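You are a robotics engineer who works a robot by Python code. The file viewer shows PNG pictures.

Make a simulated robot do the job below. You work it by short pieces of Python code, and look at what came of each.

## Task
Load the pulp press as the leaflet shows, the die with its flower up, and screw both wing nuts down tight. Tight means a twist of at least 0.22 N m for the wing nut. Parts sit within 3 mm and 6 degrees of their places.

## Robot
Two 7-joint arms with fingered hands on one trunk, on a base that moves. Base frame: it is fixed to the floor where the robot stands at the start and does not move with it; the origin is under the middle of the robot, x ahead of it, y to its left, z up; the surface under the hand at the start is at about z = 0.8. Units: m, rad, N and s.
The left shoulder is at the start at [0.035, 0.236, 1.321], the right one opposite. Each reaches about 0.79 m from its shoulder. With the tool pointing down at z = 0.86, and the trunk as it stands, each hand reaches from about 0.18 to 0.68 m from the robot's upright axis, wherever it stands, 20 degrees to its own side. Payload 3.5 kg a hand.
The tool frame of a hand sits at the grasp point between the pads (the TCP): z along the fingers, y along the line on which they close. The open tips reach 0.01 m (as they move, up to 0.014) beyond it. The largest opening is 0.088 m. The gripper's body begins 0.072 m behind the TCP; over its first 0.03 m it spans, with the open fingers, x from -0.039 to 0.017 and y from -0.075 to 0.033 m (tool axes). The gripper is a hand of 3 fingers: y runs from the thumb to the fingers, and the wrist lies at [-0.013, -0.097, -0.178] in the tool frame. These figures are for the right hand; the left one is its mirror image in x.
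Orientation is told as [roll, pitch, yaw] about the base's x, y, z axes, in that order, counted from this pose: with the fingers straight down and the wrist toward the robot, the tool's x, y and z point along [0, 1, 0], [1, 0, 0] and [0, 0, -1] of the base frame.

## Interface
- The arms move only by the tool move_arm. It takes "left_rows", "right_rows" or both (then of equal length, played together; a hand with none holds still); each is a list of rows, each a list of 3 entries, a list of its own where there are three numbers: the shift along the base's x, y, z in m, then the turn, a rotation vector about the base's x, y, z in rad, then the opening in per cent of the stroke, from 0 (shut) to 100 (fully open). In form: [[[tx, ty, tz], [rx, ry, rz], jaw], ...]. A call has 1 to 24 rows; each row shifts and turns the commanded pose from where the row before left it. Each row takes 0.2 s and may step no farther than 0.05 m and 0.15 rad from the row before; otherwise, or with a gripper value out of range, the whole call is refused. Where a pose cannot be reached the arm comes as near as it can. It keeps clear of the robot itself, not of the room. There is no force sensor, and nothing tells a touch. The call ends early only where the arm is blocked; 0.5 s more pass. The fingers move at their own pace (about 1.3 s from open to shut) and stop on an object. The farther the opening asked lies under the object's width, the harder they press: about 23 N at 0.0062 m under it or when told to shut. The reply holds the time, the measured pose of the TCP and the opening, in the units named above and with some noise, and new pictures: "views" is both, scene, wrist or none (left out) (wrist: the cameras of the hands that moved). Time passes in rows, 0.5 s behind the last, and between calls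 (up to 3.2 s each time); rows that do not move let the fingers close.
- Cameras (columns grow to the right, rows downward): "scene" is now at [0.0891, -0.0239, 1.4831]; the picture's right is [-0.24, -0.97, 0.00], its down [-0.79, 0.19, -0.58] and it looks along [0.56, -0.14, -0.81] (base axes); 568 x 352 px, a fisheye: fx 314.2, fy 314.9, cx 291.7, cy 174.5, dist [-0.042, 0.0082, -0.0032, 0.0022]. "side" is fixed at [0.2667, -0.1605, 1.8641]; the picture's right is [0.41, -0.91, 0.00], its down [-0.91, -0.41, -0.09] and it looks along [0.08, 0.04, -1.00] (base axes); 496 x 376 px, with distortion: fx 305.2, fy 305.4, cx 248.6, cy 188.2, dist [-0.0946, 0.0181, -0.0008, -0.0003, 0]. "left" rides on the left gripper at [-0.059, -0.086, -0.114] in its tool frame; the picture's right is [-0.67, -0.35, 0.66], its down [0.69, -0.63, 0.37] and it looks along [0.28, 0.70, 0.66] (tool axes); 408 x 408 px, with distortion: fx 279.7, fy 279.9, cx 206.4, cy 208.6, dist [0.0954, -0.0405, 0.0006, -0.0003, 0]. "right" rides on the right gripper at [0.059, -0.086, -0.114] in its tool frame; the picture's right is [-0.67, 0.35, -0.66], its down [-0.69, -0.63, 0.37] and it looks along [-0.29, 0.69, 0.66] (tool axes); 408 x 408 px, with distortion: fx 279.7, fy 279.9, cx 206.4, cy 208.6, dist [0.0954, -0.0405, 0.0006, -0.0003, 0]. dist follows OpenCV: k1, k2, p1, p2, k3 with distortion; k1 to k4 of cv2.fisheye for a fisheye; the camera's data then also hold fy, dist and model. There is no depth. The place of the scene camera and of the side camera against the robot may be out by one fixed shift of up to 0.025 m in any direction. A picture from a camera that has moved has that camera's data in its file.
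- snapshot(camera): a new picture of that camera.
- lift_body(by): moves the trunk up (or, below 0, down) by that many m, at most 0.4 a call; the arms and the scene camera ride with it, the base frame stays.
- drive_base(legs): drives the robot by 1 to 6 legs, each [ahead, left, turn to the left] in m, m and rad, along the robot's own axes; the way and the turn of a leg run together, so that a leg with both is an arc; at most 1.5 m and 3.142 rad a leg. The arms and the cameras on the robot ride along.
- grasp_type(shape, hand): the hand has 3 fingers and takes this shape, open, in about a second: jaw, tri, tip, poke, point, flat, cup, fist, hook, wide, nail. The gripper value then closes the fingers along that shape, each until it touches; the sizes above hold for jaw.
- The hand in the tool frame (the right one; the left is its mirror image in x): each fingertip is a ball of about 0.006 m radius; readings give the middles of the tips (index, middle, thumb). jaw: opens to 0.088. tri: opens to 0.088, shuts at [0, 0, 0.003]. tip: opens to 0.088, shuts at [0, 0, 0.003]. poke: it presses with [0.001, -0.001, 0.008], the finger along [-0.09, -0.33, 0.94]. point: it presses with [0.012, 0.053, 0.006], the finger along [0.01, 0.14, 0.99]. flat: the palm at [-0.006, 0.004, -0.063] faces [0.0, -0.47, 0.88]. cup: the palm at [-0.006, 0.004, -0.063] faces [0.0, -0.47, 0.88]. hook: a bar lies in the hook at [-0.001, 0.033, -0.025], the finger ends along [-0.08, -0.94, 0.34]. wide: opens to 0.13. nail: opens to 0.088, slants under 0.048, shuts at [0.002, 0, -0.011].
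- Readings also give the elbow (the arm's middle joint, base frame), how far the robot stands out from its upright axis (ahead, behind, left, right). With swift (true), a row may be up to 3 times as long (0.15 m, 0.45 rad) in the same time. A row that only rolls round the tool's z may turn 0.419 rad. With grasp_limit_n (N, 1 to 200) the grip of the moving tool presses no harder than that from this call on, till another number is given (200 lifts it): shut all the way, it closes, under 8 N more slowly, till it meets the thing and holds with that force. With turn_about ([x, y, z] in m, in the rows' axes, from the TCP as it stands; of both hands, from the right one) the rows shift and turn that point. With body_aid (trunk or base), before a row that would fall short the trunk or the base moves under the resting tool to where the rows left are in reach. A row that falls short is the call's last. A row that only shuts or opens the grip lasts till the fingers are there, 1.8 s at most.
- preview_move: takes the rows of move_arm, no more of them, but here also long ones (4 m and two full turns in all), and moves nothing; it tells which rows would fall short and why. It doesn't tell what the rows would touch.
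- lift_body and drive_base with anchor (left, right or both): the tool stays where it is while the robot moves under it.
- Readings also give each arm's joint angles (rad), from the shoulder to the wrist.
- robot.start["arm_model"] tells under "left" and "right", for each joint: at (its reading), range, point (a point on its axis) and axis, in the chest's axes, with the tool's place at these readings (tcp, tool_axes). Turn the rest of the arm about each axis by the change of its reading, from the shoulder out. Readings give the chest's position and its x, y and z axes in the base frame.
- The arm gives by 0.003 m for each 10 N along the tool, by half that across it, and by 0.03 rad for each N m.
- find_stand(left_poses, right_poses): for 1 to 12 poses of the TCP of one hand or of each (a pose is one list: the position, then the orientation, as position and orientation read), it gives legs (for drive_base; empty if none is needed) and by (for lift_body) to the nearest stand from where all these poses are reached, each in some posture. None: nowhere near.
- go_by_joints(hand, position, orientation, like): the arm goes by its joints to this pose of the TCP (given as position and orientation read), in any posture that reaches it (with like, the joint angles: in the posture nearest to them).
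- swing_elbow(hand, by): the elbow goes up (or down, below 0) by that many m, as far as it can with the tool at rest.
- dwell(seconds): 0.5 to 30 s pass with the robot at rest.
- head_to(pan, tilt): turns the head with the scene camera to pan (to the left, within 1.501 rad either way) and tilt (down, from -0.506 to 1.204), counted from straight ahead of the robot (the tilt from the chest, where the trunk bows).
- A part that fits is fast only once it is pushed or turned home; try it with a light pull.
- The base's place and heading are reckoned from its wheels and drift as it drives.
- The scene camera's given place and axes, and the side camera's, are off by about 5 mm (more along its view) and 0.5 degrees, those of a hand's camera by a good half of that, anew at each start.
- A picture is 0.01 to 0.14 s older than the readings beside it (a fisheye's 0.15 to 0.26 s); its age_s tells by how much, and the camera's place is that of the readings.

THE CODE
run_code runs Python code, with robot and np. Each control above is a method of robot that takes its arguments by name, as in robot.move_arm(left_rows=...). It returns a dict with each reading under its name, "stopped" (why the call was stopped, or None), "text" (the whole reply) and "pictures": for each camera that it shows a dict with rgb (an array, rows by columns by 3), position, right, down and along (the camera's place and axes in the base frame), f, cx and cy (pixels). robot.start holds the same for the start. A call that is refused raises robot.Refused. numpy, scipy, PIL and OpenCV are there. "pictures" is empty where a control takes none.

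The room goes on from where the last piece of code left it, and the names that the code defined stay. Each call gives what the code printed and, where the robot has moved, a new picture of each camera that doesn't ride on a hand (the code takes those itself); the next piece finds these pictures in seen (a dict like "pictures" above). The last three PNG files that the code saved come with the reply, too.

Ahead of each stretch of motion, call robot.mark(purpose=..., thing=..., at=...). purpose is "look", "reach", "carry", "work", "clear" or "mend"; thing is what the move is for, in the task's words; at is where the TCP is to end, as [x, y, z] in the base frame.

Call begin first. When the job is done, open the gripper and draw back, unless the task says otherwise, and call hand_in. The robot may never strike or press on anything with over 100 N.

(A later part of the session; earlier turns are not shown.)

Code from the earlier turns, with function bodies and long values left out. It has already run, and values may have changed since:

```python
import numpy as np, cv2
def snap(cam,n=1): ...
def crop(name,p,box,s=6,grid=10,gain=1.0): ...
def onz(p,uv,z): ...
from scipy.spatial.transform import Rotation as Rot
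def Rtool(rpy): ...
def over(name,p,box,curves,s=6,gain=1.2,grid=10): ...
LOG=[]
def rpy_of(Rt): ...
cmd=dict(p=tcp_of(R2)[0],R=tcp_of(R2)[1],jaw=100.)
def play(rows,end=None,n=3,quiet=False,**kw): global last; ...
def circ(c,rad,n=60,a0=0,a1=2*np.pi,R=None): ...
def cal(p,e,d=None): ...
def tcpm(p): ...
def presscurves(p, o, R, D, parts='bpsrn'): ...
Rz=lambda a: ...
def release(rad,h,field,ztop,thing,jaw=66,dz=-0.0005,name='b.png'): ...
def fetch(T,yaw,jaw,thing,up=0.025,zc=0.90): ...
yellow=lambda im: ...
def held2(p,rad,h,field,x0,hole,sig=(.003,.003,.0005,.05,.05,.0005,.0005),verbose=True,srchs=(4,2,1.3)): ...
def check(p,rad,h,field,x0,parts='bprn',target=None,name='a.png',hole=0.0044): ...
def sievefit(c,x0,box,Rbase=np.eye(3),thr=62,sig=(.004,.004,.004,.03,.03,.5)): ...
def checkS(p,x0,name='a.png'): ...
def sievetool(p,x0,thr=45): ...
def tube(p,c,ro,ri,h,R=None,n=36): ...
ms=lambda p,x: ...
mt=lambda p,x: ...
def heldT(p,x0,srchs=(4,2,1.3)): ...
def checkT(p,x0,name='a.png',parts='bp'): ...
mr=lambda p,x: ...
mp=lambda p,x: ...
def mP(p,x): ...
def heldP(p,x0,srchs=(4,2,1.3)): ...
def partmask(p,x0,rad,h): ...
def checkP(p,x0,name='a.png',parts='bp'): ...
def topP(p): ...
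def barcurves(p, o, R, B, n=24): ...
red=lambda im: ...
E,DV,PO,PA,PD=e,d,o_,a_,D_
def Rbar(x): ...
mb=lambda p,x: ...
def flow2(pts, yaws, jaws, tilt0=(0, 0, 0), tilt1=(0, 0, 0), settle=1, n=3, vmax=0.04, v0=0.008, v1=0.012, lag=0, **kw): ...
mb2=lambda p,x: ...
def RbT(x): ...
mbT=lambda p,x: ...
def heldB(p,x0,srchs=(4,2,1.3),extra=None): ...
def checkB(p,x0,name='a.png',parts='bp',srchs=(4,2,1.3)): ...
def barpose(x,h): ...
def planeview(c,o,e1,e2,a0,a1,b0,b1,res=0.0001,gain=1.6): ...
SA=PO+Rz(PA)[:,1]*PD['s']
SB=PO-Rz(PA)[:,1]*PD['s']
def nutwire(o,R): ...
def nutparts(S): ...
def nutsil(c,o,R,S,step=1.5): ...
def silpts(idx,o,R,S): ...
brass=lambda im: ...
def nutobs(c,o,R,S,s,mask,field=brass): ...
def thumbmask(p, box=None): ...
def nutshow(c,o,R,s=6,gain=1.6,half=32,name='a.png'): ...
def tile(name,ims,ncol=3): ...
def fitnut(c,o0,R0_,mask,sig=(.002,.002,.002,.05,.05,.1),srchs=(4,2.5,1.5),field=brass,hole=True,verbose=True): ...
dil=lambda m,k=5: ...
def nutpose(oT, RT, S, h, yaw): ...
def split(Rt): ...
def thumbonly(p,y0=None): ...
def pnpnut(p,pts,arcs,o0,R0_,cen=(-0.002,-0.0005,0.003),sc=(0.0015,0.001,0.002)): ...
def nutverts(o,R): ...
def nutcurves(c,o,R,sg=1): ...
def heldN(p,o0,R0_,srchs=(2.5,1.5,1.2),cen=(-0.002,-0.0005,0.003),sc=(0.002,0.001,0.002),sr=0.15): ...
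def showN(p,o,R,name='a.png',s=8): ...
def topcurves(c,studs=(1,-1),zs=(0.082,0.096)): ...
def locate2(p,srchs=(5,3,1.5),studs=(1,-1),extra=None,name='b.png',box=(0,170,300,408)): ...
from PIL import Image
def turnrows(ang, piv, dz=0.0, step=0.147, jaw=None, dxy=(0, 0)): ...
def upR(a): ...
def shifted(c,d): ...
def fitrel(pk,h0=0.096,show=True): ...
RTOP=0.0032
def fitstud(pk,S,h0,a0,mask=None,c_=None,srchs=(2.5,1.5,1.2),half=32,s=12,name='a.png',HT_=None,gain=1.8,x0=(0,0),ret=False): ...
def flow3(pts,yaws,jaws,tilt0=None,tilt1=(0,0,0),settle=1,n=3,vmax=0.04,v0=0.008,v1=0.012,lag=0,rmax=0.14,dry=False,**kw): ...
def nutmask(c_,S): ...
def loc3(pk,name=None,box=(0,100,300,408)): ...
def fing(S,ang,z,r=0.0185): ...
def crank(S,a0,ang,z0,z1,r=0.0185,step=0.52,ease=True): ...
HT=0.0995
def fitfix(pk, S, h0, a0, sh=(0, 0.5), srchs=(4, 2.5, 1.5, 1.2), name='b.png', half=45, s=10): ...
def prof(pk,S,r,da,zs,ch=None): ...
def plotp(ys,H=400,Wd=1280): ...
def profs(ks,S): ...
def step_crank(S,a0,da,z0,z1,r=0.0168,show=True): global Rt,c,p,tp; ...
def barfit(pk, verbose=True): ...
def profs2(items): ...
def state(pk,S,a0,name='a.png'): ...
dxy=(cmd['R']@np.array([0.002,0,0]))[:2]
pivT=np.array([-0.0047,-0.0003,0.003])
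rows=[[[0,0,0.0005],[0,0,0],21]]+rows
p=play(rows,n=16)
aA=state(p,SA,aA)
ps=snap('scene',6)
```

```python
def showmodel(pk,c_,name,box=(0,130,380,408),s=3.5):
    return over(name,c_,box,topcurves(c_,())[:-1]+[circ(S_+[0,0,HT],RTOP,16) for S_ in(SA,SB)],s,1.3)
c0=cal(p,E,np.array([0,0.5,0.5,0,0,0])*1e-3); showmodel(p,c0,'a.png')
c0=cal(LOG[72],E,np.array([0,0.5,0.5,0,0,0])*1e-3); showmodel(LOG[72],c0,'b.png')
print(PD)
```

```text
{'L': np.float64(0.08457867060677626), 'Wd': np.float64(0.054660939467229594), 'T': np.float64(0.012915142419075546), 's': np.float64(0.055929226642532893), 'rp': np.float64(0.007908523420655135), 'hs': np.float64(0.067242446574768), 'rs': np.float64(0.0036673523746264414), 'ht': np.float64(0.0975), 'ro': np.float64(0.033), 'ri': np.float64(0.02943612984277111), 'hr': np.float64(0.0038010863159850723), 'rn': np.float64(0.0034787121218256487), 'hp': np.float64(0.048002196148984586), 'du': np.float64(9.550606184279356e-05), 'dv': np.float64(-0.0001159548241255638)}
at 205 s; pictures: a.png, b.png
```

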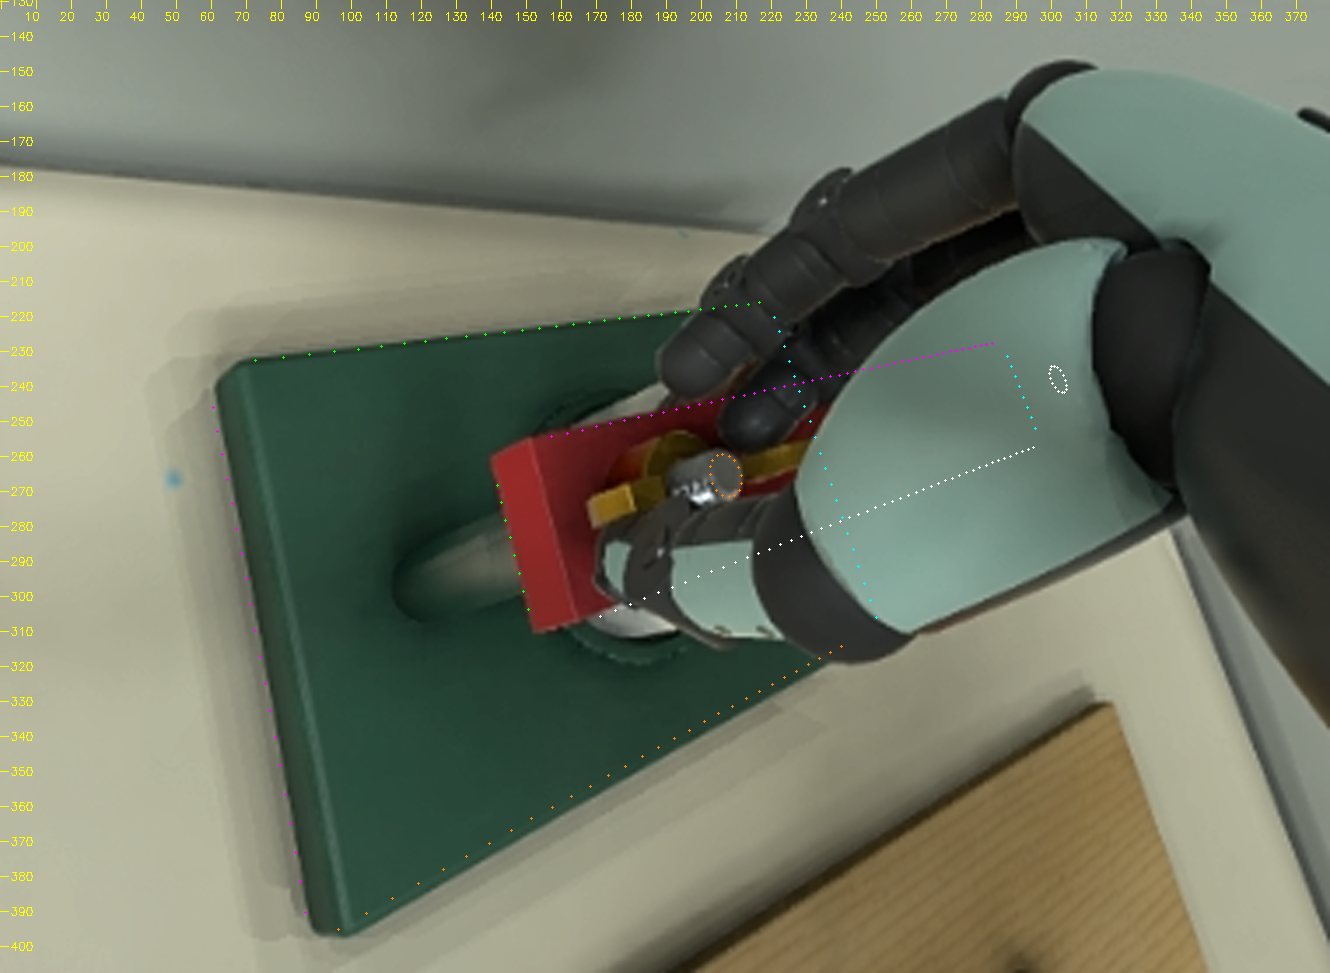

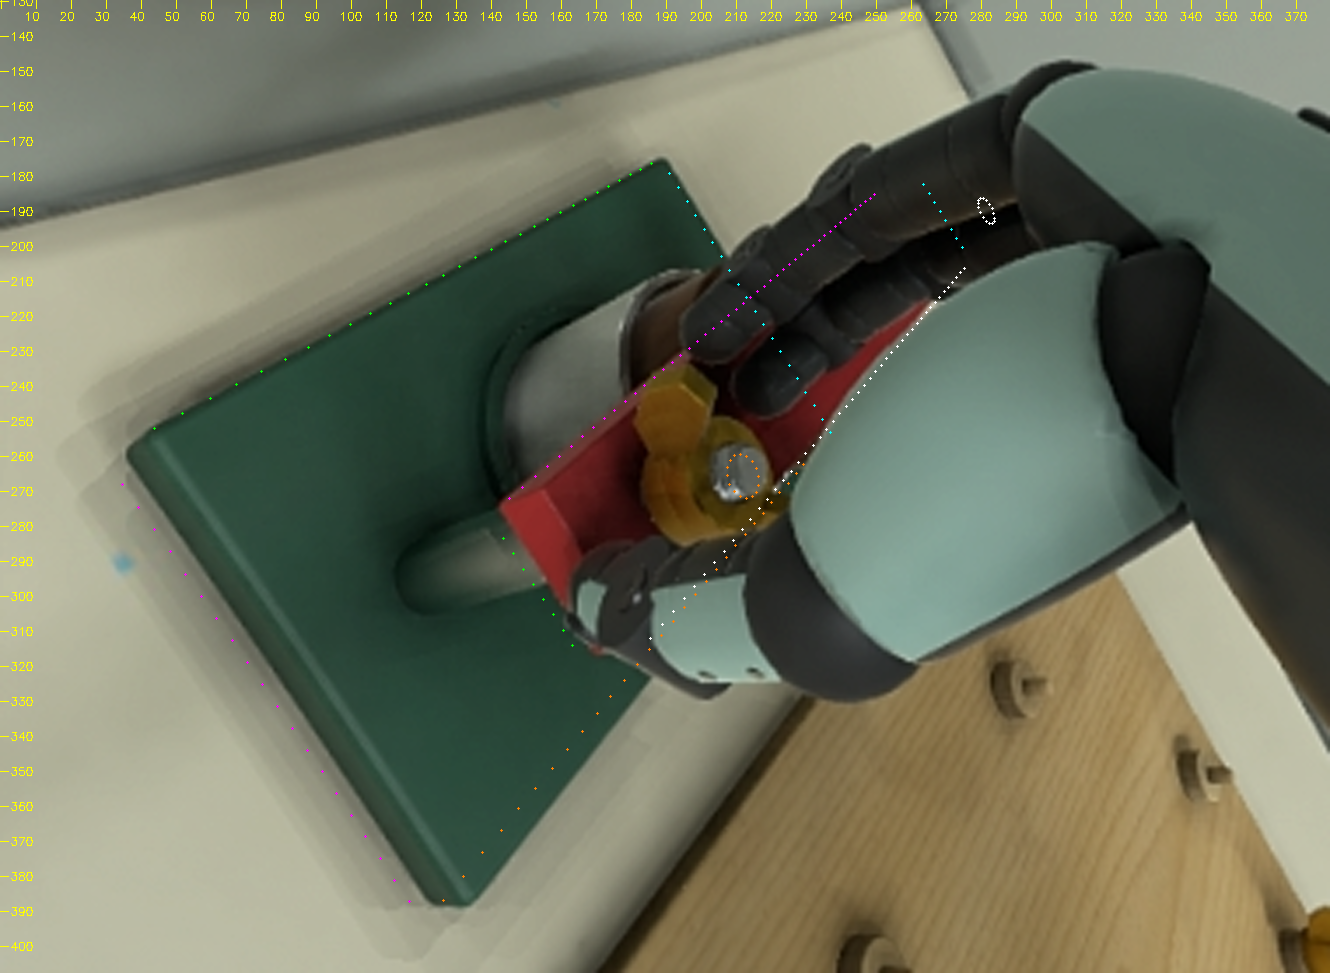

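```python
_pc=presscurves
def presscurves(p,o,R,D,parts='bpsrn'):
    out=_pc(p,o,R,D,parts)
    if 'b' in parts:
        cl=R.T@(p['position']-o)
        if cl[0]>D['dv']-D['Wd']: out[3]=out[3]+R[:,2]*(D['T']-0.0005)
    return out
for k,a_ in ((103,-1.40),(104,-1.416)):
    c,tp,Rt=locate2(LOG[k],studs=(),extra=nutmask(cal(LOG[k],E),SA),name=None); fitfix(LOG[k],SA,0.0911,a_,name=None); barfit(LOG[k])
aA=state(p,SA,-1.406); barfit(p)
def tipsrel(pk,S,a):
    c,tp,Rt=pk['loc']
    for nm,t in zip(('index','middle','thumb'),pk['rd']['right_fingertips']):
        v=Rz(-a)@(tp+Rt@np.array(t)-S); print('  ',nm,'tool',np.round(np.array(t)*1e3,1),'along wing',round(v[0]*1e3,1),'off wing plane',round(v[1]*1e3,1),'over hub top',round(v[2]*1e3-91.3,1))
tipsrel(p,SA,aA); tipsrel(LOG[104],SA,aA)
```

```text
locate2 d [-1.2  0.4 -0.5  1.1 -2.5 -0. ] n 107 cost 11.0 tcp [ 0.7038 -0.0992  0.9082] rpy [ 0.0024 -0.0059 -0.0288] minus reading mm [-0.6  1.1 -0.8]
hub top 91.02 bottom 79.08 wing -1.403 side 0.12 n 17 med 0.24
cam [ 0.11  0.1  -0.54 -1.04  0.06  0.73] bar dz mm -0.63 tilt 0.0018 side -0.3 n base 51 n bar 44
locate2 d [-0.5  1.4 -0.2  1.5 -3.   0.1] n 79 cost 6.2 tcp [ 0.7043 -0.1003  0.9078] rpy [-0.0014  0.0003 -0.3336] minus reading mm [-1.  1. -1.]
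hub top 90.11 bottom 78.18 wing -1.395 side -0.1 n 19 med 0.1
cam [-0.03  0.19 -0.29 -1.   -0.08  0.22] bar dz mm -1.34 tilt -0.0062 side -0.29 n base 64 n bar 17
locate2 d [ 0.6  1.1  0.1  0.7 -3.8 -0.3] n 73 cost 5.2 tcp [ 0.7079 -0.1026  0.9122] rpy [ 0.0023 -0.001  -0.6676] minus reading mm [-1.1 -0.7 -0.2]
yaw cmd -0.67 reading-cmd -0.0003 located-cmd 0.0024 pivot in tool [-0.0045 -0.0018  0.0068] off [-0.0008 -0.0008 -0.0019]
hub top 90.59 bottom 78.66 wing -1.419 side 0.6 n 50 med 0.29
hand - wing normal -0.819
cam [-0.13  0.06 -0.2  -0.38 -0.06  0.91] bar dz mm -5.64 tilt -0.08 side -0.19 n base 62 n bar 10
   index tool [ 5.1 15.   3.2] along wing 5.7 off wing plane 18.5 over hub top 0.6
   middle tool [-9.9 15.5  4.3] along wing 16.3 off wing plane 7.9 over hub top -0.5
   thumb tool [ -0.6 -16.9   3.2] along wing -13.7 off wing plane -7.5 over hub top 0.6
   index tool [7.3 0.1 0.7] along wing -11.0 off wing plane 4.8 over hub top -1.4
   middle tool [-11.6  10.9   4.7] along wing 10.8 off wing plane 5.6 over hub top -5.4
   thumb tool [ 0.9 -8.2  1.3] along wing -9.2 off wing plane -5.5 over hub top -2.0
at 205 s; pictures: a.png
```

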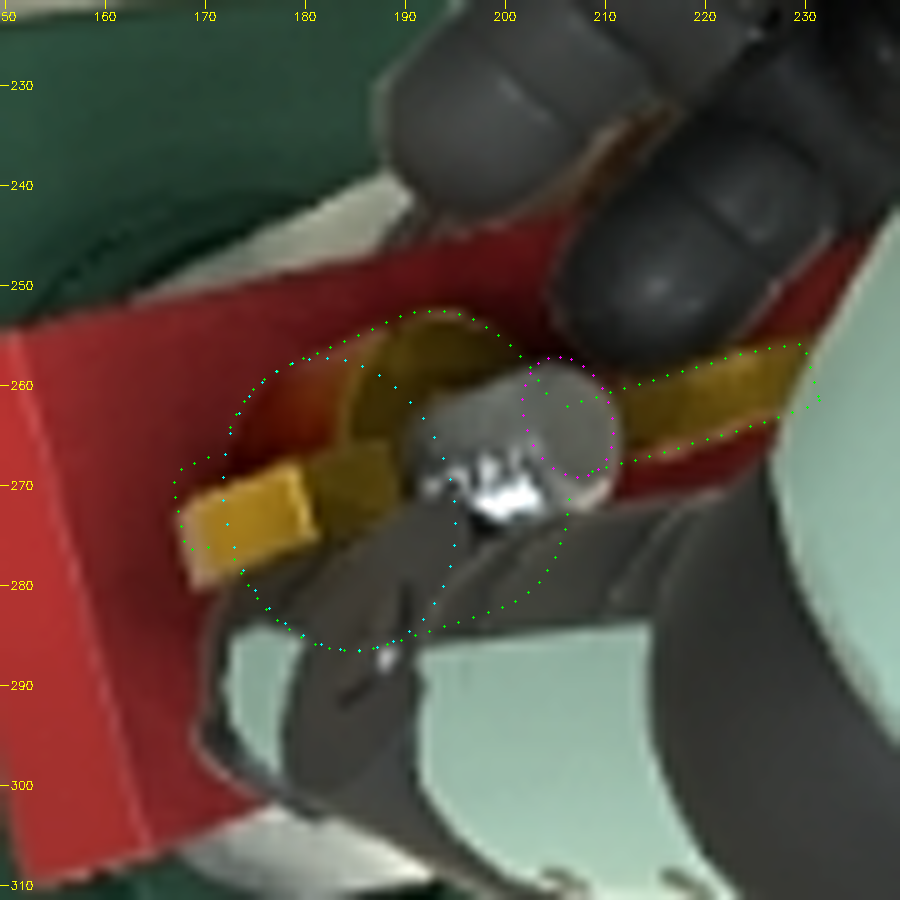

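```python
robot.mark(purpose='work',thing='wing nut',at=[0.7085,-0.1032,0.912])
pivT=np.array([-0.0045,-0.0012,0.003]); dxy=(cmd['R']@np.array([0,-0.0008,0]))[:2]
p=play(turnrows(-0.27,pivT,0.0,step=0.07,jaw=17,dxy=dxy),n=16); aA=state(p,SA,aA); tipsrel(p,SA,aA)
ps=snap('scene',6); crop('c.png',ps,(385,0,505,100),9,10,1.6);
```

```text
#106 t=206.2 tcp [ 0.7089 -0.1035  0.913 ] rpy [-0.0039 -0.0014 -0.932 ] cmd-meas mm [-0.3  1.1  1.2] w 0.0176 tips [[0.0047, 0.0103, 0.0021], [-0.0076, 0.0172, 0.0039], [-0.0039, -0.0142, 0.002]]
   q [0.995, 0.813, -0.38, 1.314, 1.279, -2.487, 2.466] elbow [0.4273, -0.2143, 1.0179] chest [0.0065, 0.0401, 1.1309]
locate2 d [-0.4  1.4 -0.5 -1.2 -3.3 -1.6] n 83 cost 8.3 tcp [ 0.7076 -0.1024  0.9122] rpy [-0.0034  0.0021 -0.9306] minus reading mm [-1.3  0.  -0.5]
yaw cmd -0.94 reading-cmd 0.0085 located-cmd 0.0094 pivot in tool [-0.0047 -0.0003  0.0067] off [-0.001  0.    -0.002]
hub top 91.7 bottom 79.77 wing -1.429 side -0.45 n 31 med 0.21
hand - wing normal -1.073
   index tool [ 4.7 10.3  2.1] along wing 4.8 off wing plane 13.3 over hub top 1.6
   middle tool [-7.6 17.2  3.9] along wing 16.7 off wing plane 5.8 over hub top -0.2
   thumb tool [ -3.9 -14.2   2. ] along wing -12.6 off wing plane -5.9 over hub top 1.8
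at 206 s; pictures: scene, side, a.png, c.png
```

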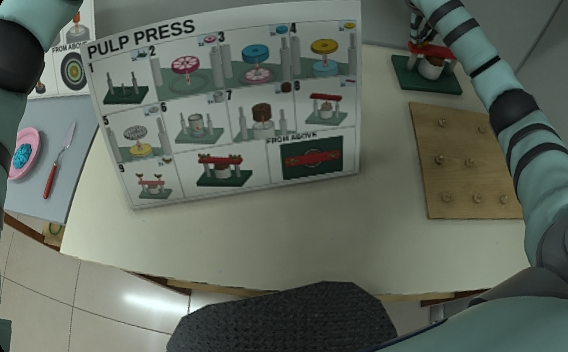

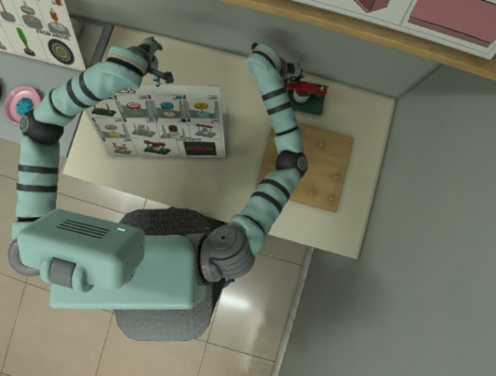

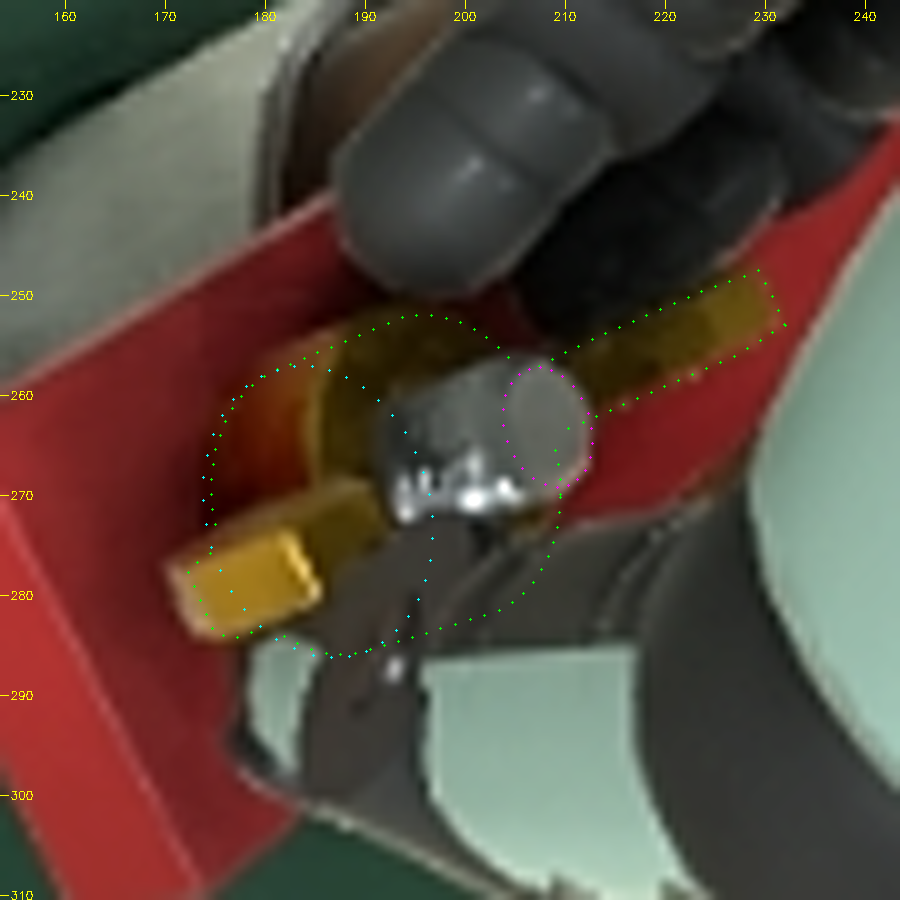

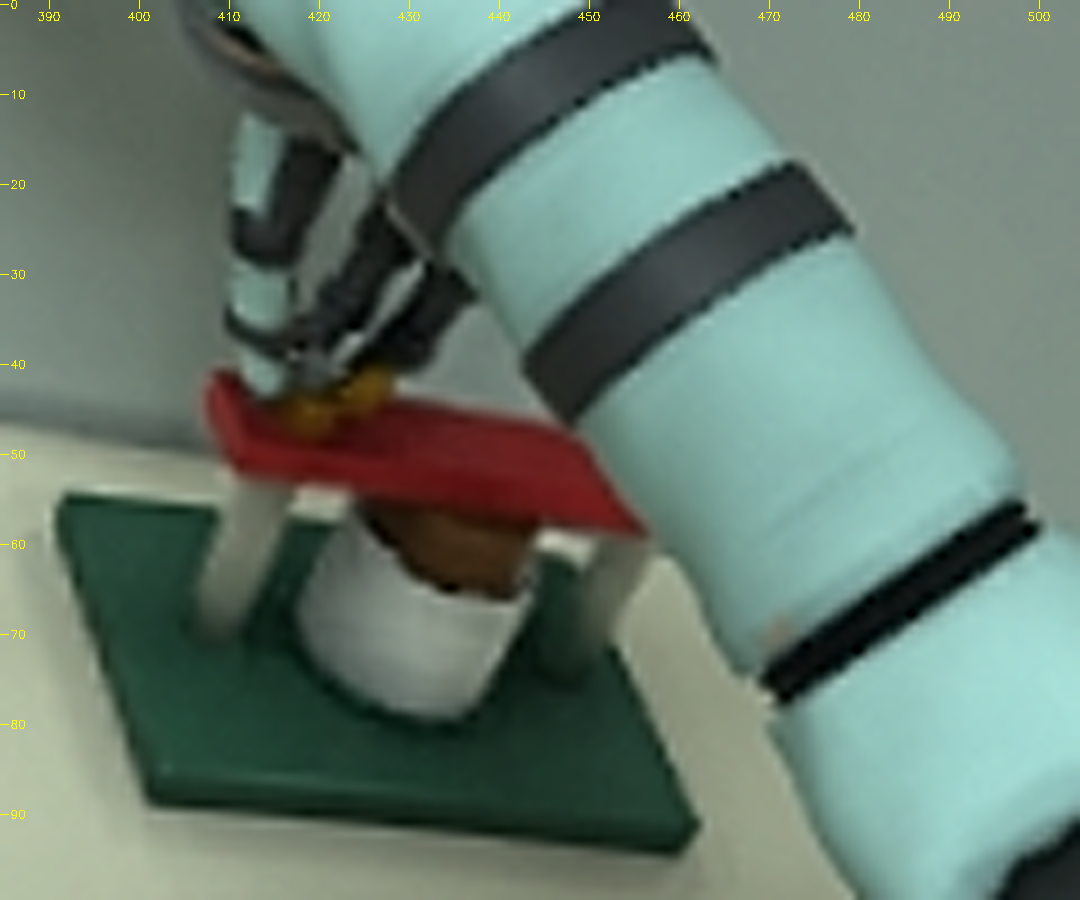

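```python
robot.mark(purpose='work',thing='wing nut',at=[0.708,-0.103,0.912])
pivT=np.array([-0.0047,-0.0003,0.003]); dxy=(cmd['R']@np.array([0,-0.0010,0]))[:2]
p=play(turnrows(-0.18,pivT,0.0,step=0.06,jaw=17,dxy=dxy),n=20); aA=state(p,SA,aA); tipsrel(p,SA,aA)
ps=snap('scene',6); crop('c.png',ps,(385,0,505,100),9,10,1.6);
```

```text
#107 t=207.3 tcp [ 0.7107 -0.1038  0.9132] rpy [-0.0005 -0.004  -1.1062] cmd-meas mm [-2.3  1.4  1. ] w 0.0149 tips [[0.0051, 0.0112, 0.0034], [-0.0086, 0.018, 0.0039], [-0.0063, -0.0149, 0.0021]]
   q [1.04, 0.744, -0.344, 1.213, 1.319, -2.653, 2.684] elbow [0.4322, -0.1899, 1.0177] chest [0.0065, 0.0398, 1.131]
locate2 d [ 0.5  2.5 -0.9 -0.6 -4.3 -0.2] n 82 cost 8.1 tcp [ 0.7083 -0.1024  0.9128] rpy [ 0.0018 -0.0006 -1.1049] minus reading mm [-1.9  1.  -0.6]
yaw cmd -1.12 reading-cmd 0.0139 located-cmd 0.0151 pivot in tool [-0.0054  0.0003  0.0073] off [-0.0001  0.     -0.0014]
hub top 90.26 bottom 78.33 wing -1.533 side -0.7 n 48 med 0.33
hand - wing normal -1.143
   index tool [ 5.1 11.2  3.4] along wing 5.6 off wing plane 14.0 over hub top 0.9
   middle tool [-8.6 18.   3.9] along wing 17.5 off wing plane 4.4 over hub top 0.4
   thumb tool [ -6.3 -14.9   2.1] along wing -13.4 off wing plane -7.2 over hub top 2.2
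at 207 s; pictures: scene, side, a.png, c.png
```

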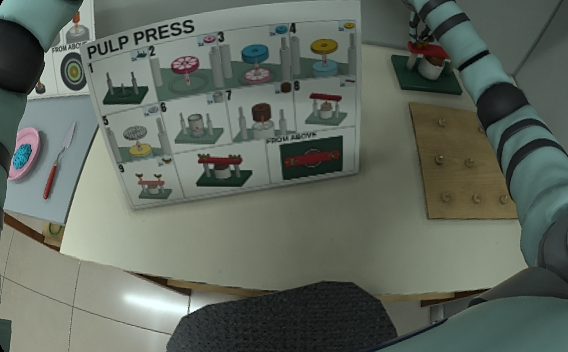

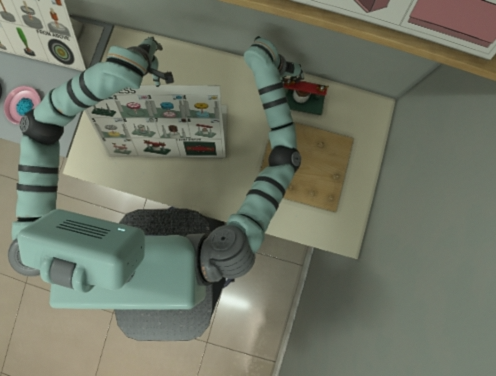

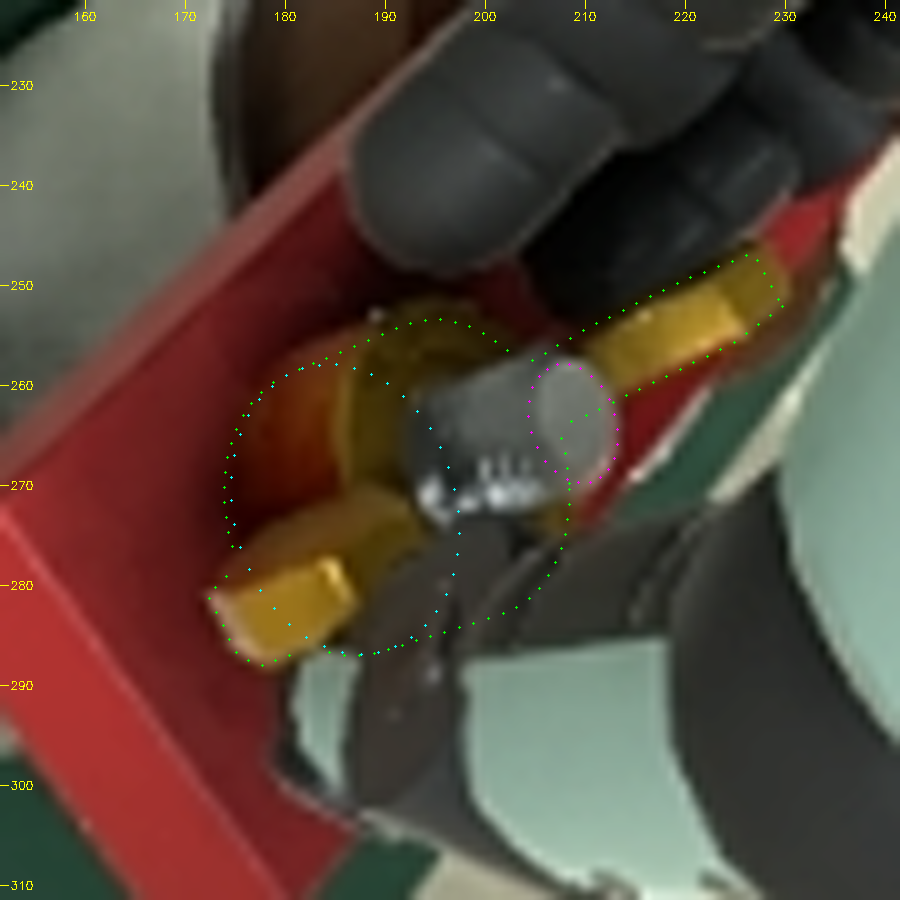

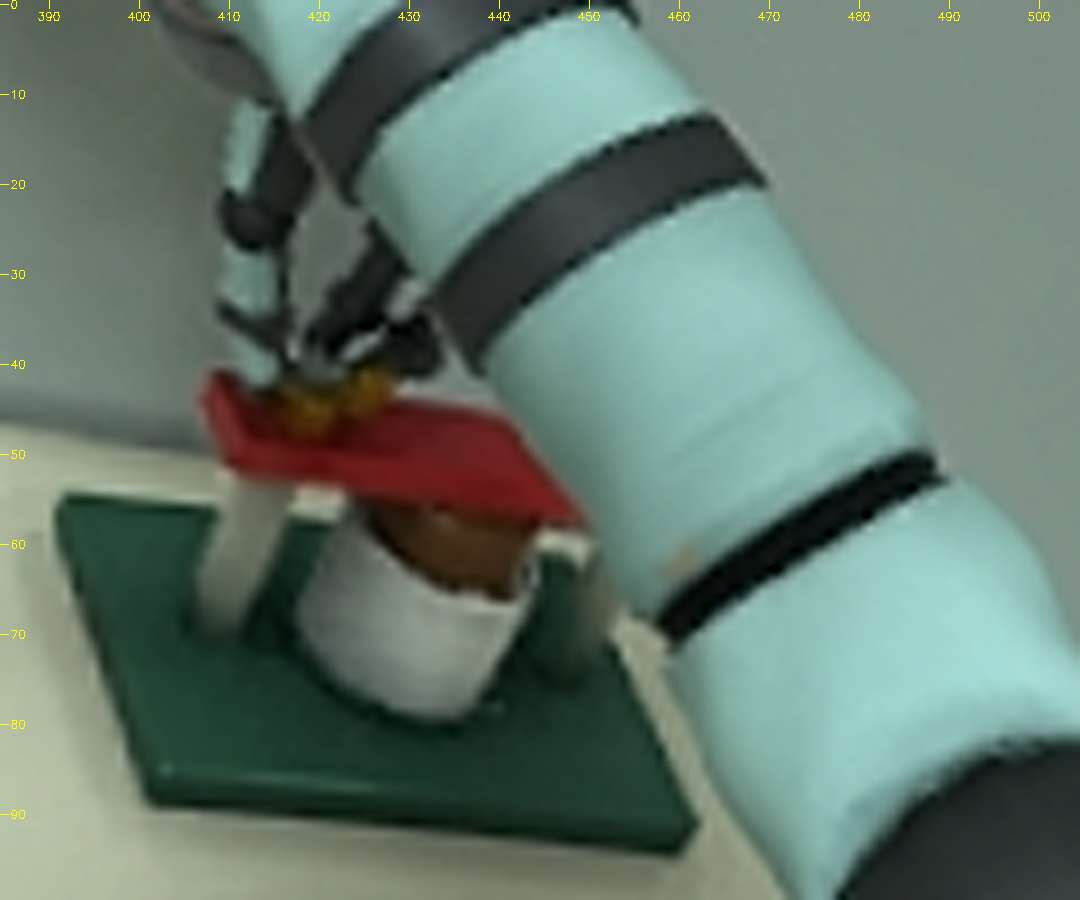

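```python
hd=np.array([np.cos(0.431),np.sin(0.431),0]); ro=np.array([-0.015,0.0316,0])
for k in (64,70,71,72,81,83,85,95,100,102,103,104,105,106,107):
    pk=LOG[k]; tp_,Rt_=tcpm(pk); so=pk['rd']['stands out'][0]; cam_=tp_+Rt_@[0.059,-0.086,-0.114]; wr=tp_+Rt_@[-0.013,-0.097,-0.178]
    print(k,'yaw',round(rpy_of(Rt_)[2],2),'dir in tool',np.round(Rt_.T@hd,2),'extent from tcp',round(so-(tp_-ro)@hd,3),'camera centre',round((cam_-tp_)@hd,3),'wrist',round((wr-tp_)@hd,3))
# wall foot from this picture
c_=LOG[105]['loc'][0]
for u in [(0,177.5),(100,186),(200,195.5)]: print(onz(c_,np.array(u,float),0.801))
c_=LOG[81]['loc'][0]
for u in [(0,204),(120,182),(245,160)]: print(onz(c_,np.array(u,float),0.801))
pd=snap('side',8); crop('a.png',pd,(230,20,350,130),9,10,1.3)
ps=snap('scene',8); crop('b.png',ps,(360,0,480,100),9,10,1.5);
```

```text
64 yaw 1.15 dir in tool [-0.66  0.75 -0.04] extent from tcp 0.048 camera centre -0.098 wrist -0.056
70 yaw 0.05 dir in tool [0.37 0.93 0.  ] extent from tcp 0.043 camera centre -0.058 wrist -0.095
71 yaw -1.05 dir in tool [ 1.    0.09 -0.02] extent from tcp 0.072 camera centre 0.054 wrist -0.018
72 yaw -1.06 dir in tool [ 1.    0.08 -0.02] extent from tcp 0.073 camera centre 0.054 wrist -0.017
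81 yaw -0.95 dir in tool [ 0.98  0.18 -0.02] extent from tcp 0.062 camera centre 0.044 wrist -0.027
83 yaw -0.95 dir in tool [ 0.98  0.19 -0.02] extent from tcp 0.062 camera centre 0.044 wrist -0.027
85 yaw 0.24 dir in tool [0.18 0.96 0.2 ] extent from tcp 0.054 camera centre -0.095 wrist -0.131
95 yaw 0.24 dir in tool [0.18 0.96 0.21] extent from tcp 0.032 camera centre -0.096 wrist -0.133
100 yaw 0.86 dir in tool [-0.42  0.91 -0.  ] extent from tcp 0.056 camera centre -0.102 wrist -0.082
102 yaw 0.41 dir in tool [0.02 1.   0.  ] extent from tcp 0.045 camera centre -0.085 wrist -0.098
103 yaw -0.03 dir in tool [0.45 0.9  0.01] extent from tcp 0.037 camera centre -0.051 wrist -0.094
104 yaw -0.34 dir in tool [ 0.69  0.72 -0.  ] extent from tcp 0.038 camera centre -0.021 wrist -0.078
105 yaw -0.67 dir in tool [0.89 0.45 0.  ] extent from tcp 0.033 camera centre 0.014 wrist -0.056
106 yaw -0.93 dir in tool [ 0.98  0.21 -0.  ] extent from tcp 0.056 camera centre 0.04 wrist -0.032
107 yaw -1.11 dir in tool [ 1.    0.03 -0.  ] extent from tcp 0.075 camera centre 0.056 wrist -0.016
[ 0.7938 -0.0257  0.801 ]
[ 0.8035 -0.096   0.801 ]
[ 0.8187 -0.2182  0.801 ]
[ 0.8118 -0.1603  0.801 ]
[ 0.8245 -0.2542  0.801 ]
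[ 0.8527 -0.4854  0.801 ]
at 207 s; pictures: a.png, b.png
```

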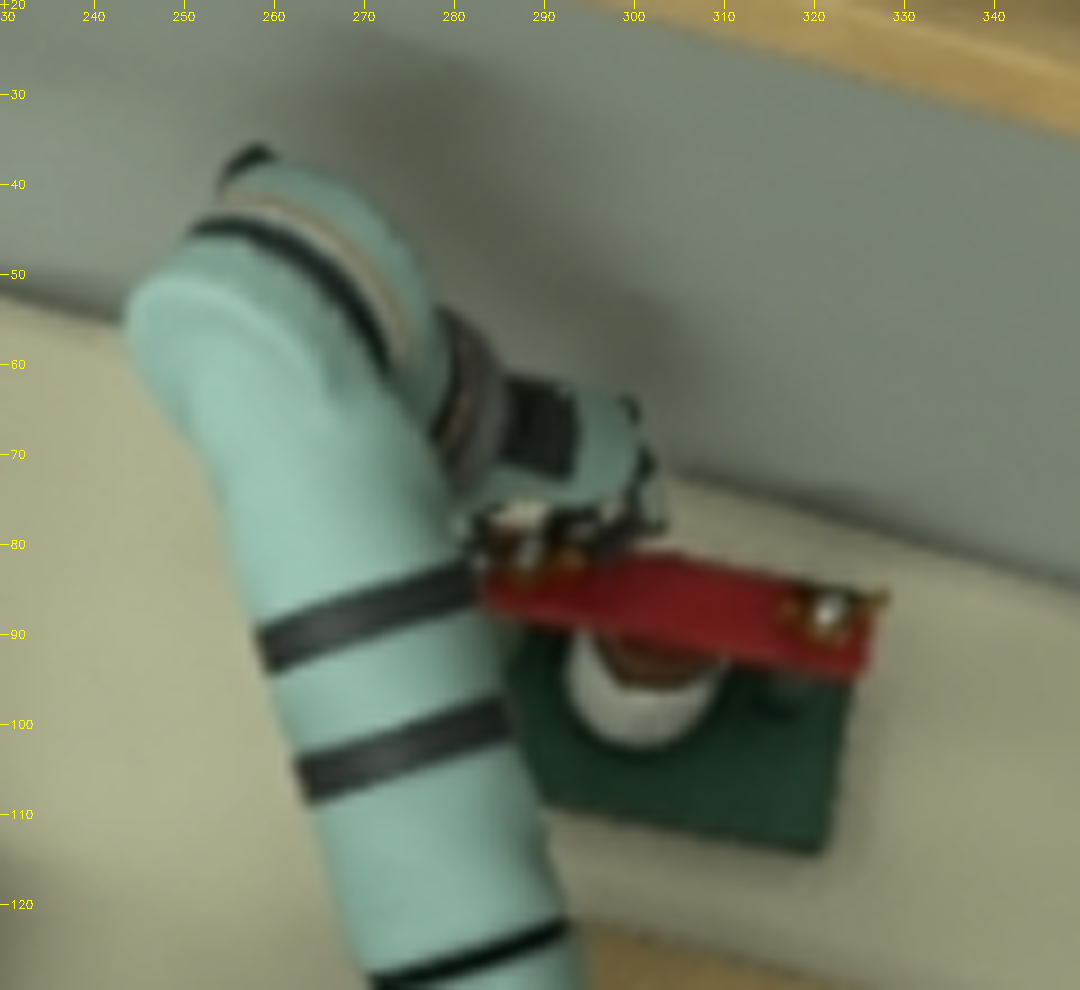

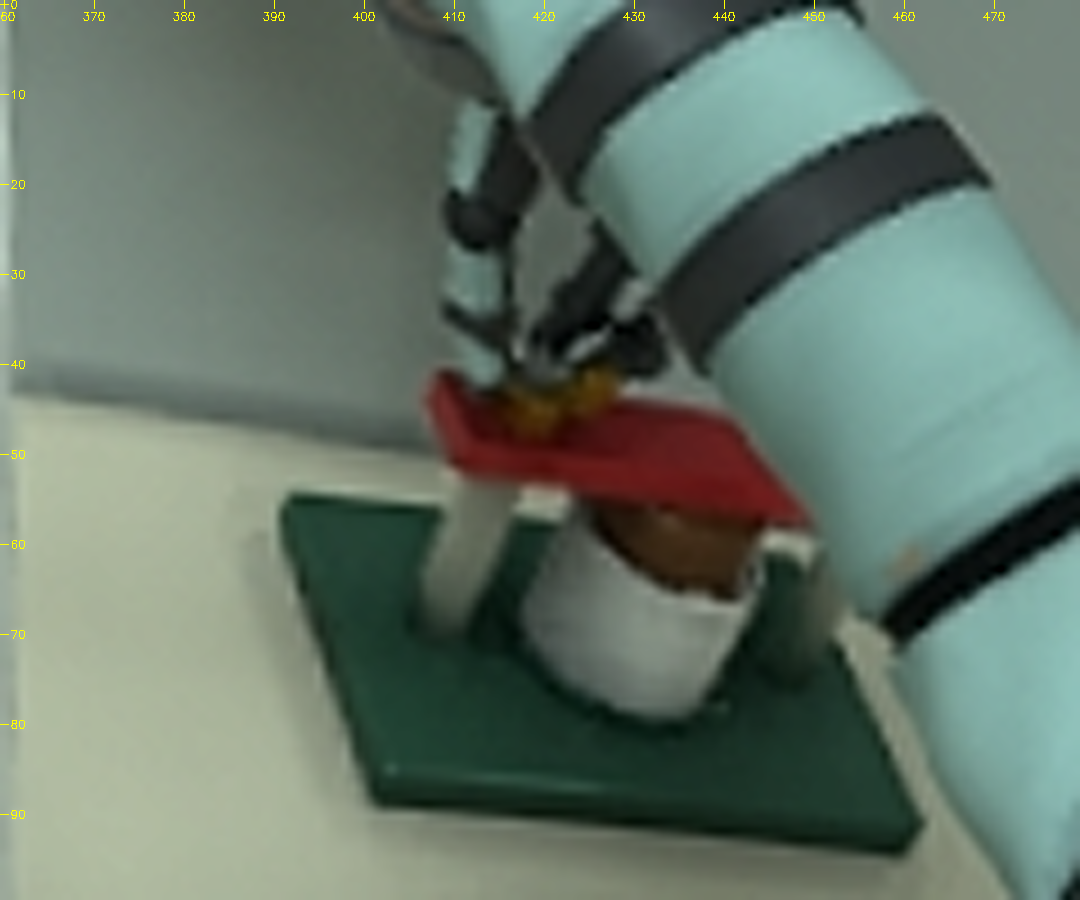

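```python
yB=0.2
for s in (1,-1):
    Rr=Rtool([0,0,-1.4])@Rot.from_rotvec([0,0.15*s,0]).as_matrix(); print(s,(Rr@[0.059,-0.086,-0.114])[0])
sg=1 if (Rtool([0,0,-1.4])@Rot.from_rotvec([0,0.15,0]).as_matrix()@[0.059,-0.086,-0.114])[0]<0.04 else -1
tB=np.array([0,0.15*sg,0]); RG=Rtool([0,0,yB])@Rot.from_rotvec(tB).as_matrix(); pivT=np.array([-0.0045,0.0,0.003])
off=np.array([0.0005,0.0,-0.0025]); G=SB+[0,0,0.0920]-RG@pivT-off; print(G)
P0=cmd['p'].copy()
robot.mark(purpose='reach',thing='wing nut',at=[float(v) for v in G+off])
pts=[P0+[0.0002,0.0010,0.002],P0+[-0.001,0.001,0.022],(P0+G)/2+[0,0,0.032],G+[0,0.002,0.022],G]; yaws=[-0.85,-0.6,-0.2,0.17,yB]
flow3(pts,yaws,[21,26,28,28,26],tilt1=tB,lag=4,v0=0.006,v1=0.006,rmax=0.14,dry=True)
```

```text
1 0.026083423553401056
-1 0.05965956249690914
[ 0.7271 -0.2102  0.9153]
[ 0.709 -0.102  0.915] [ 0.    0.   -0.98] 19 [ 1.02  0.79 -0.38  1.27  1.27 -2.5   2.49] 0.0 [ 0.428 -0.203  1.019]
[ 0.709 -0.101  0.916] [ 0.    0.   -0.84] 21 [ 0.98  0.84 -0.39  1.34  1.23 -2.38  2.32] 0.0 [ 0.425 -0.219  1.019]
[ 0.708 -0.101  0.926] [ 0.   0.  -0.7] 24 [ 0.96  0.89 -0.38  1.41  1.23 -2.28  2.17] 0.0 [ 0.422 -0.234  1.023]
[ 0.708 -0.102  0.938] [ 0.    0.   -0.56] 26 [ 0.94  0.94 -0.37  1.46  1.23 -2.2   2.01] 0.0 [ 0.419 -0.248  1.028]
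[ 0.71  -0.115  0.943] [ 0.03  0.   -0.42] 27 [ 0.87  1.   -0.31  1.51  1.22 -2.03  1.8 ] 0.0 [ 0.41  -0.273  1.031]
[ 0.715 -0.142  0.946] [ 0.06  0.   -0.28] 28 [ 0.79  1.07 -0.23  1.52  1.23 -1.84  1.54] 0.0 [ 0.396 -0.3    1.034]
[ 0.719 -0.164  0.947] [ 0.09  0.   -0.15] 28 [ 0.71  1.12 -0.14  1.49  1.28 -1.67  1.28] 0.0 [ 0.384 -0.318  1.034]
[ 0.723 -0.184  0.945] [ 0.12  0.   -0.01] 28 [ 0.66  1.13 -0.05  1.43  1.35 -1.56  1.01] 0.0 [ 0.376 -0.329  1.033]
[ 0.727 -0.204  0.94 ] [0.15 0.   0.13] 28 [ 0.63  1.13  0.02  1.33  1.46 -1.5   0.72] 0.0 [ 0.372 -0.332  1.03 ]
[ 0.727 -0.21   0.925] [0.15 0.   0.19] 27 [ 0.61  1.1   0.04  1.28  1.48 -1.46  0.6 ] 0.0 [ 0.37  -0.331  1.023]
[ 0.727 -0.21   0.915] [0.15 0.   0.2 ] 26 [ 0.6   1.09  0.04  1.27  1.47 -1.44  0.58] 0.0 [ 0.369 -0.33   1.019]
11 rows 11
at 207 s; pictures: none, as the robot has not moved
```

```python
pts=[P0+[0.0002,0.0010,0.002],P0+[-0.001,0.001,0.022],(P0+G)/2+[0,0,0.033],G+[0,0.001,0.024],G]
p=flow3(pts,yaws,[21,26,28,28,26],tilt1=tB,lag=4,v0=0.006,v1=0.005,rmax=0.14,n=20)
aB=state(p,SB,-0.93); tipsrel(p,SB,aB); barfit(p)
aA=fitfix(p,SA,0.0908,-1.53,name='b.png')[1]
Image.fromarray(cv2.resize(p['rgb'],None,fx=2.5,fy=2.5,interpolation=cv2.INTER_CUBIC)).save('c.png')
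```

```text
#108 t=210.3 tcp [ 0.7254 -0.2116  0.9134] rpy [0.1484 0.0037 0.1939] cmd-meas mm [1.7 1.4 1.9] w 0.0236 tips [[0.0046, 0.017, 0.0039], [-0.009, 0.0181, 0.0028], [0.0001, -0.0179, 0.0013]]
   q [0.588, 1.133, -0.007, 1.304, 1.492, -1.405, 0.611] elbow [0.3675, -0.3412, 1.0269] chest [0.0056, 0.04, 1.1318]
locate2 d [-0.9 -0.4  1.1  1.8 -0.4 -1.3] n 86 cost 2.6 tcp [ 0.7261 -0.2106  0.9124] rpy [0.1484 0.0029 0.196 ] minus reading mm [ 0.4  1.2 -0.9]
yaw cmd 0.2 reading-cmd -0.006 located-cmd -0.004 pivot in tool [-0.0049  0.0016  0.0063] off [-0.001  -0.0004 -0.0029]
hub top 90.08 bottom 78.15 wing -0.986 side 0.16 n 39 med 0.3
hand - wing normal -0.389
   index tool [ 4.6 17.   3.9] along wing -2.5 off wing plane 17.7 over hub top 0.8
   middle tool [-9.  18.1  2.8] along wing 10.5 off wing plane 13.5 over hub top -0.2
   thumb tool [  0.1 -17.9   1.3] along wing -11.3 off wing plane -16.4 over hub top 2.8
cam [-0.02 -0.01 -0.01 -0.16 -0.09  0.76] bar dz mm -0.03 tilt 0.001 side 0.01 n base 29 n bar 57
hub top 90.56 bottom 78.63 wing -1.541 side -0.96 n 54 med 0.15
at 210 s; pictures: scene, side, a.png, b.png, c.png
```

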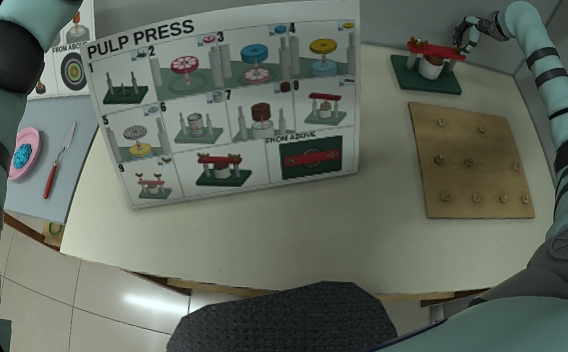

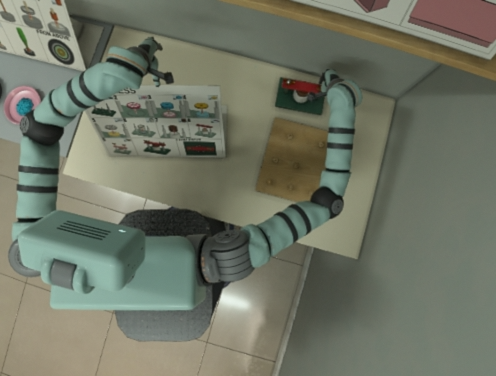

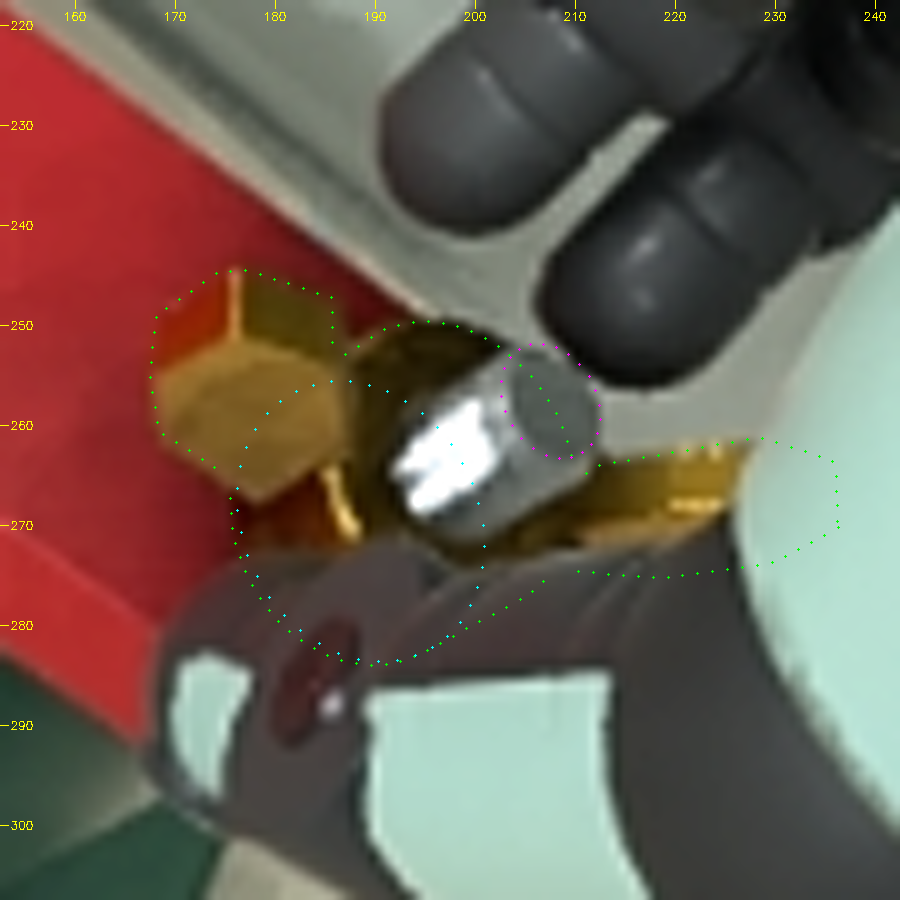

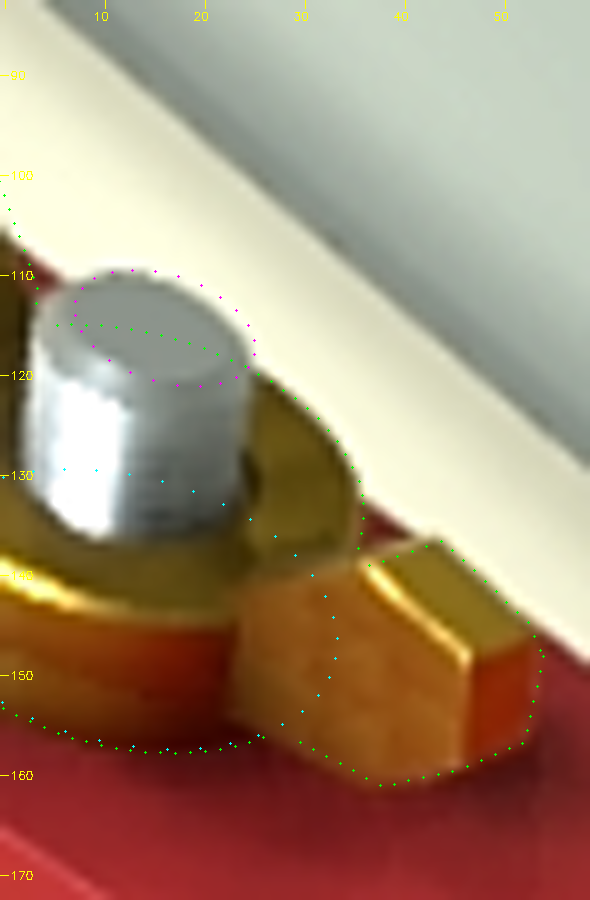

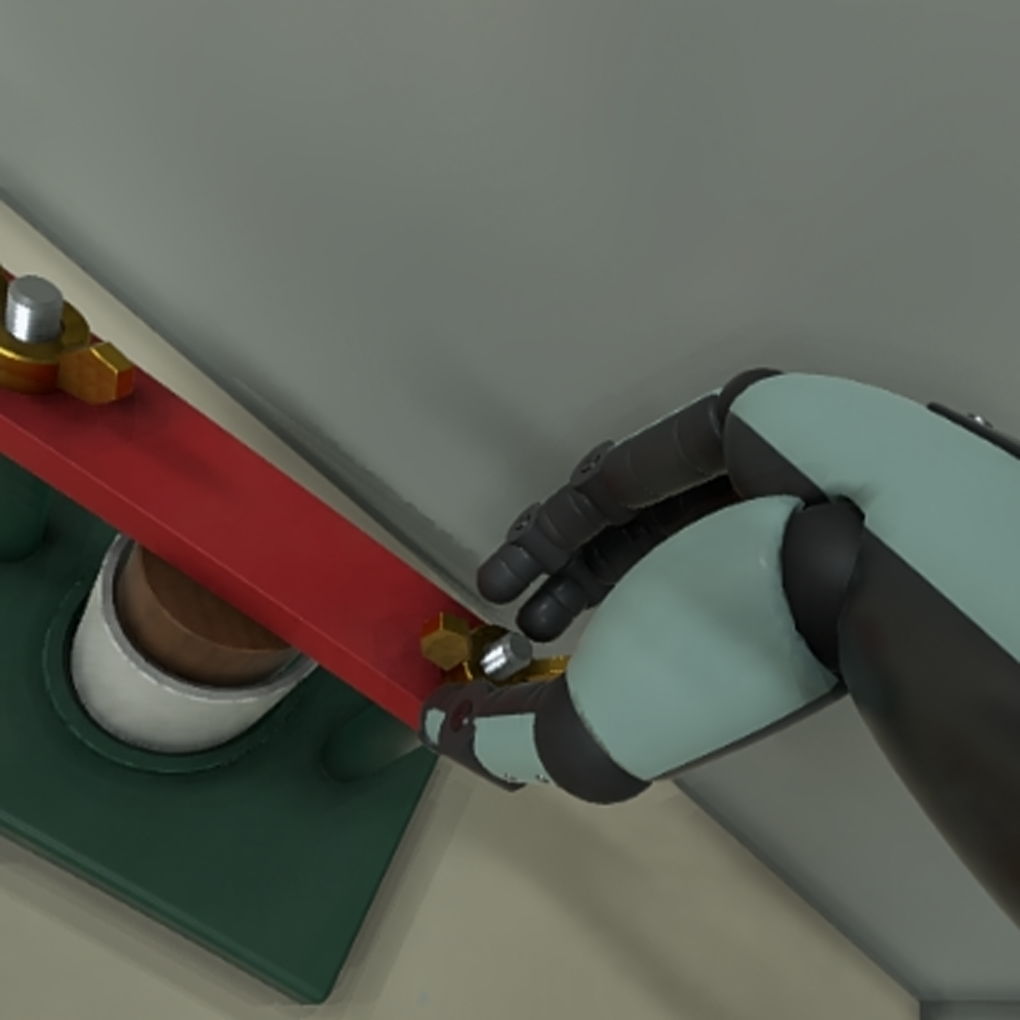

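```python
robot.mark(purpose='work',thing='wing nut',at=[0.7315,-0.2115,0.912])
pivT=Rt.T@(SB+[0,0,0.0917]-tp) if False else p['loc'][2].T@(SB+[0,0,0.0917]-p['loc'][1]); print(pivT)
rows=turnrows(-0.85,pivT,0.0,step=0.11,jaw=18)
for r_,j in zip(rows,(24,22,20)): r_[2]=j
p=play(rows,n=20); aB=state(p,SB,aB-0.35); tipsrel(p,SB,aB)
ps=snap('scene',6); crop('c.png',ps,(385,0,505,100),9,10,1.6);
```

```text
[-0.0044  0.0016  0.003 ]
#109 t=212.4 tcp [ 0.7297 -0.2118  0.9152] rpy [ 0.1466 -0.0035 -0.6515] cmd-meas mm [0.8 2.2 0.1] w 0.0148 tips [[0.0055, 0.013, 0.0029], [-0.0082, 0.0164, 0.0041], [-0.0029, -0.0136, 0.0014]]
   q [0.686, 1.082, -0.168, 1.445, 1.115, -1.817, 1.806] elbow [0.3803, -0.3191, 1.0209] chest [0.0059, 0.0398, 1.1304]
locate2 d [-2.2  1.4  0.3  2.  -2.6  0.1] n 87 cost 6.3 tcp [ 0.7294 -0.21    0.9129] rpy [ 0.149  -0.0034 -0.6493] minus reading mm [-0.4  1.2 -1.6]
yaw cmd -0.65 reading-cmd -0.0013 located-cmd 0.0007 pivot in tool [-0.0049  0.0017  0.0068] off [-0.0012 -0.0004 -0.0024]
hub top 91.4 bottom 79.47 wing -1.278 side -0.22 n 49 med 0.19
hand - wing normal -0.942
   index tool [ 5.5 13.   2.9] along wing 3.4 off wing plane 14.5 over hub top 2.5
   middle tool [-8.2 16.4  4.1] along wing 14.1 off wing plane 5.7 over hub top -0.7
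   thumb tool [ -2.9 -13.6   1.4] along wing -13.0 off wing plane -8.1 over hub top 2.6
at 212 s; pictures: scene, side, a.png, c.png
```

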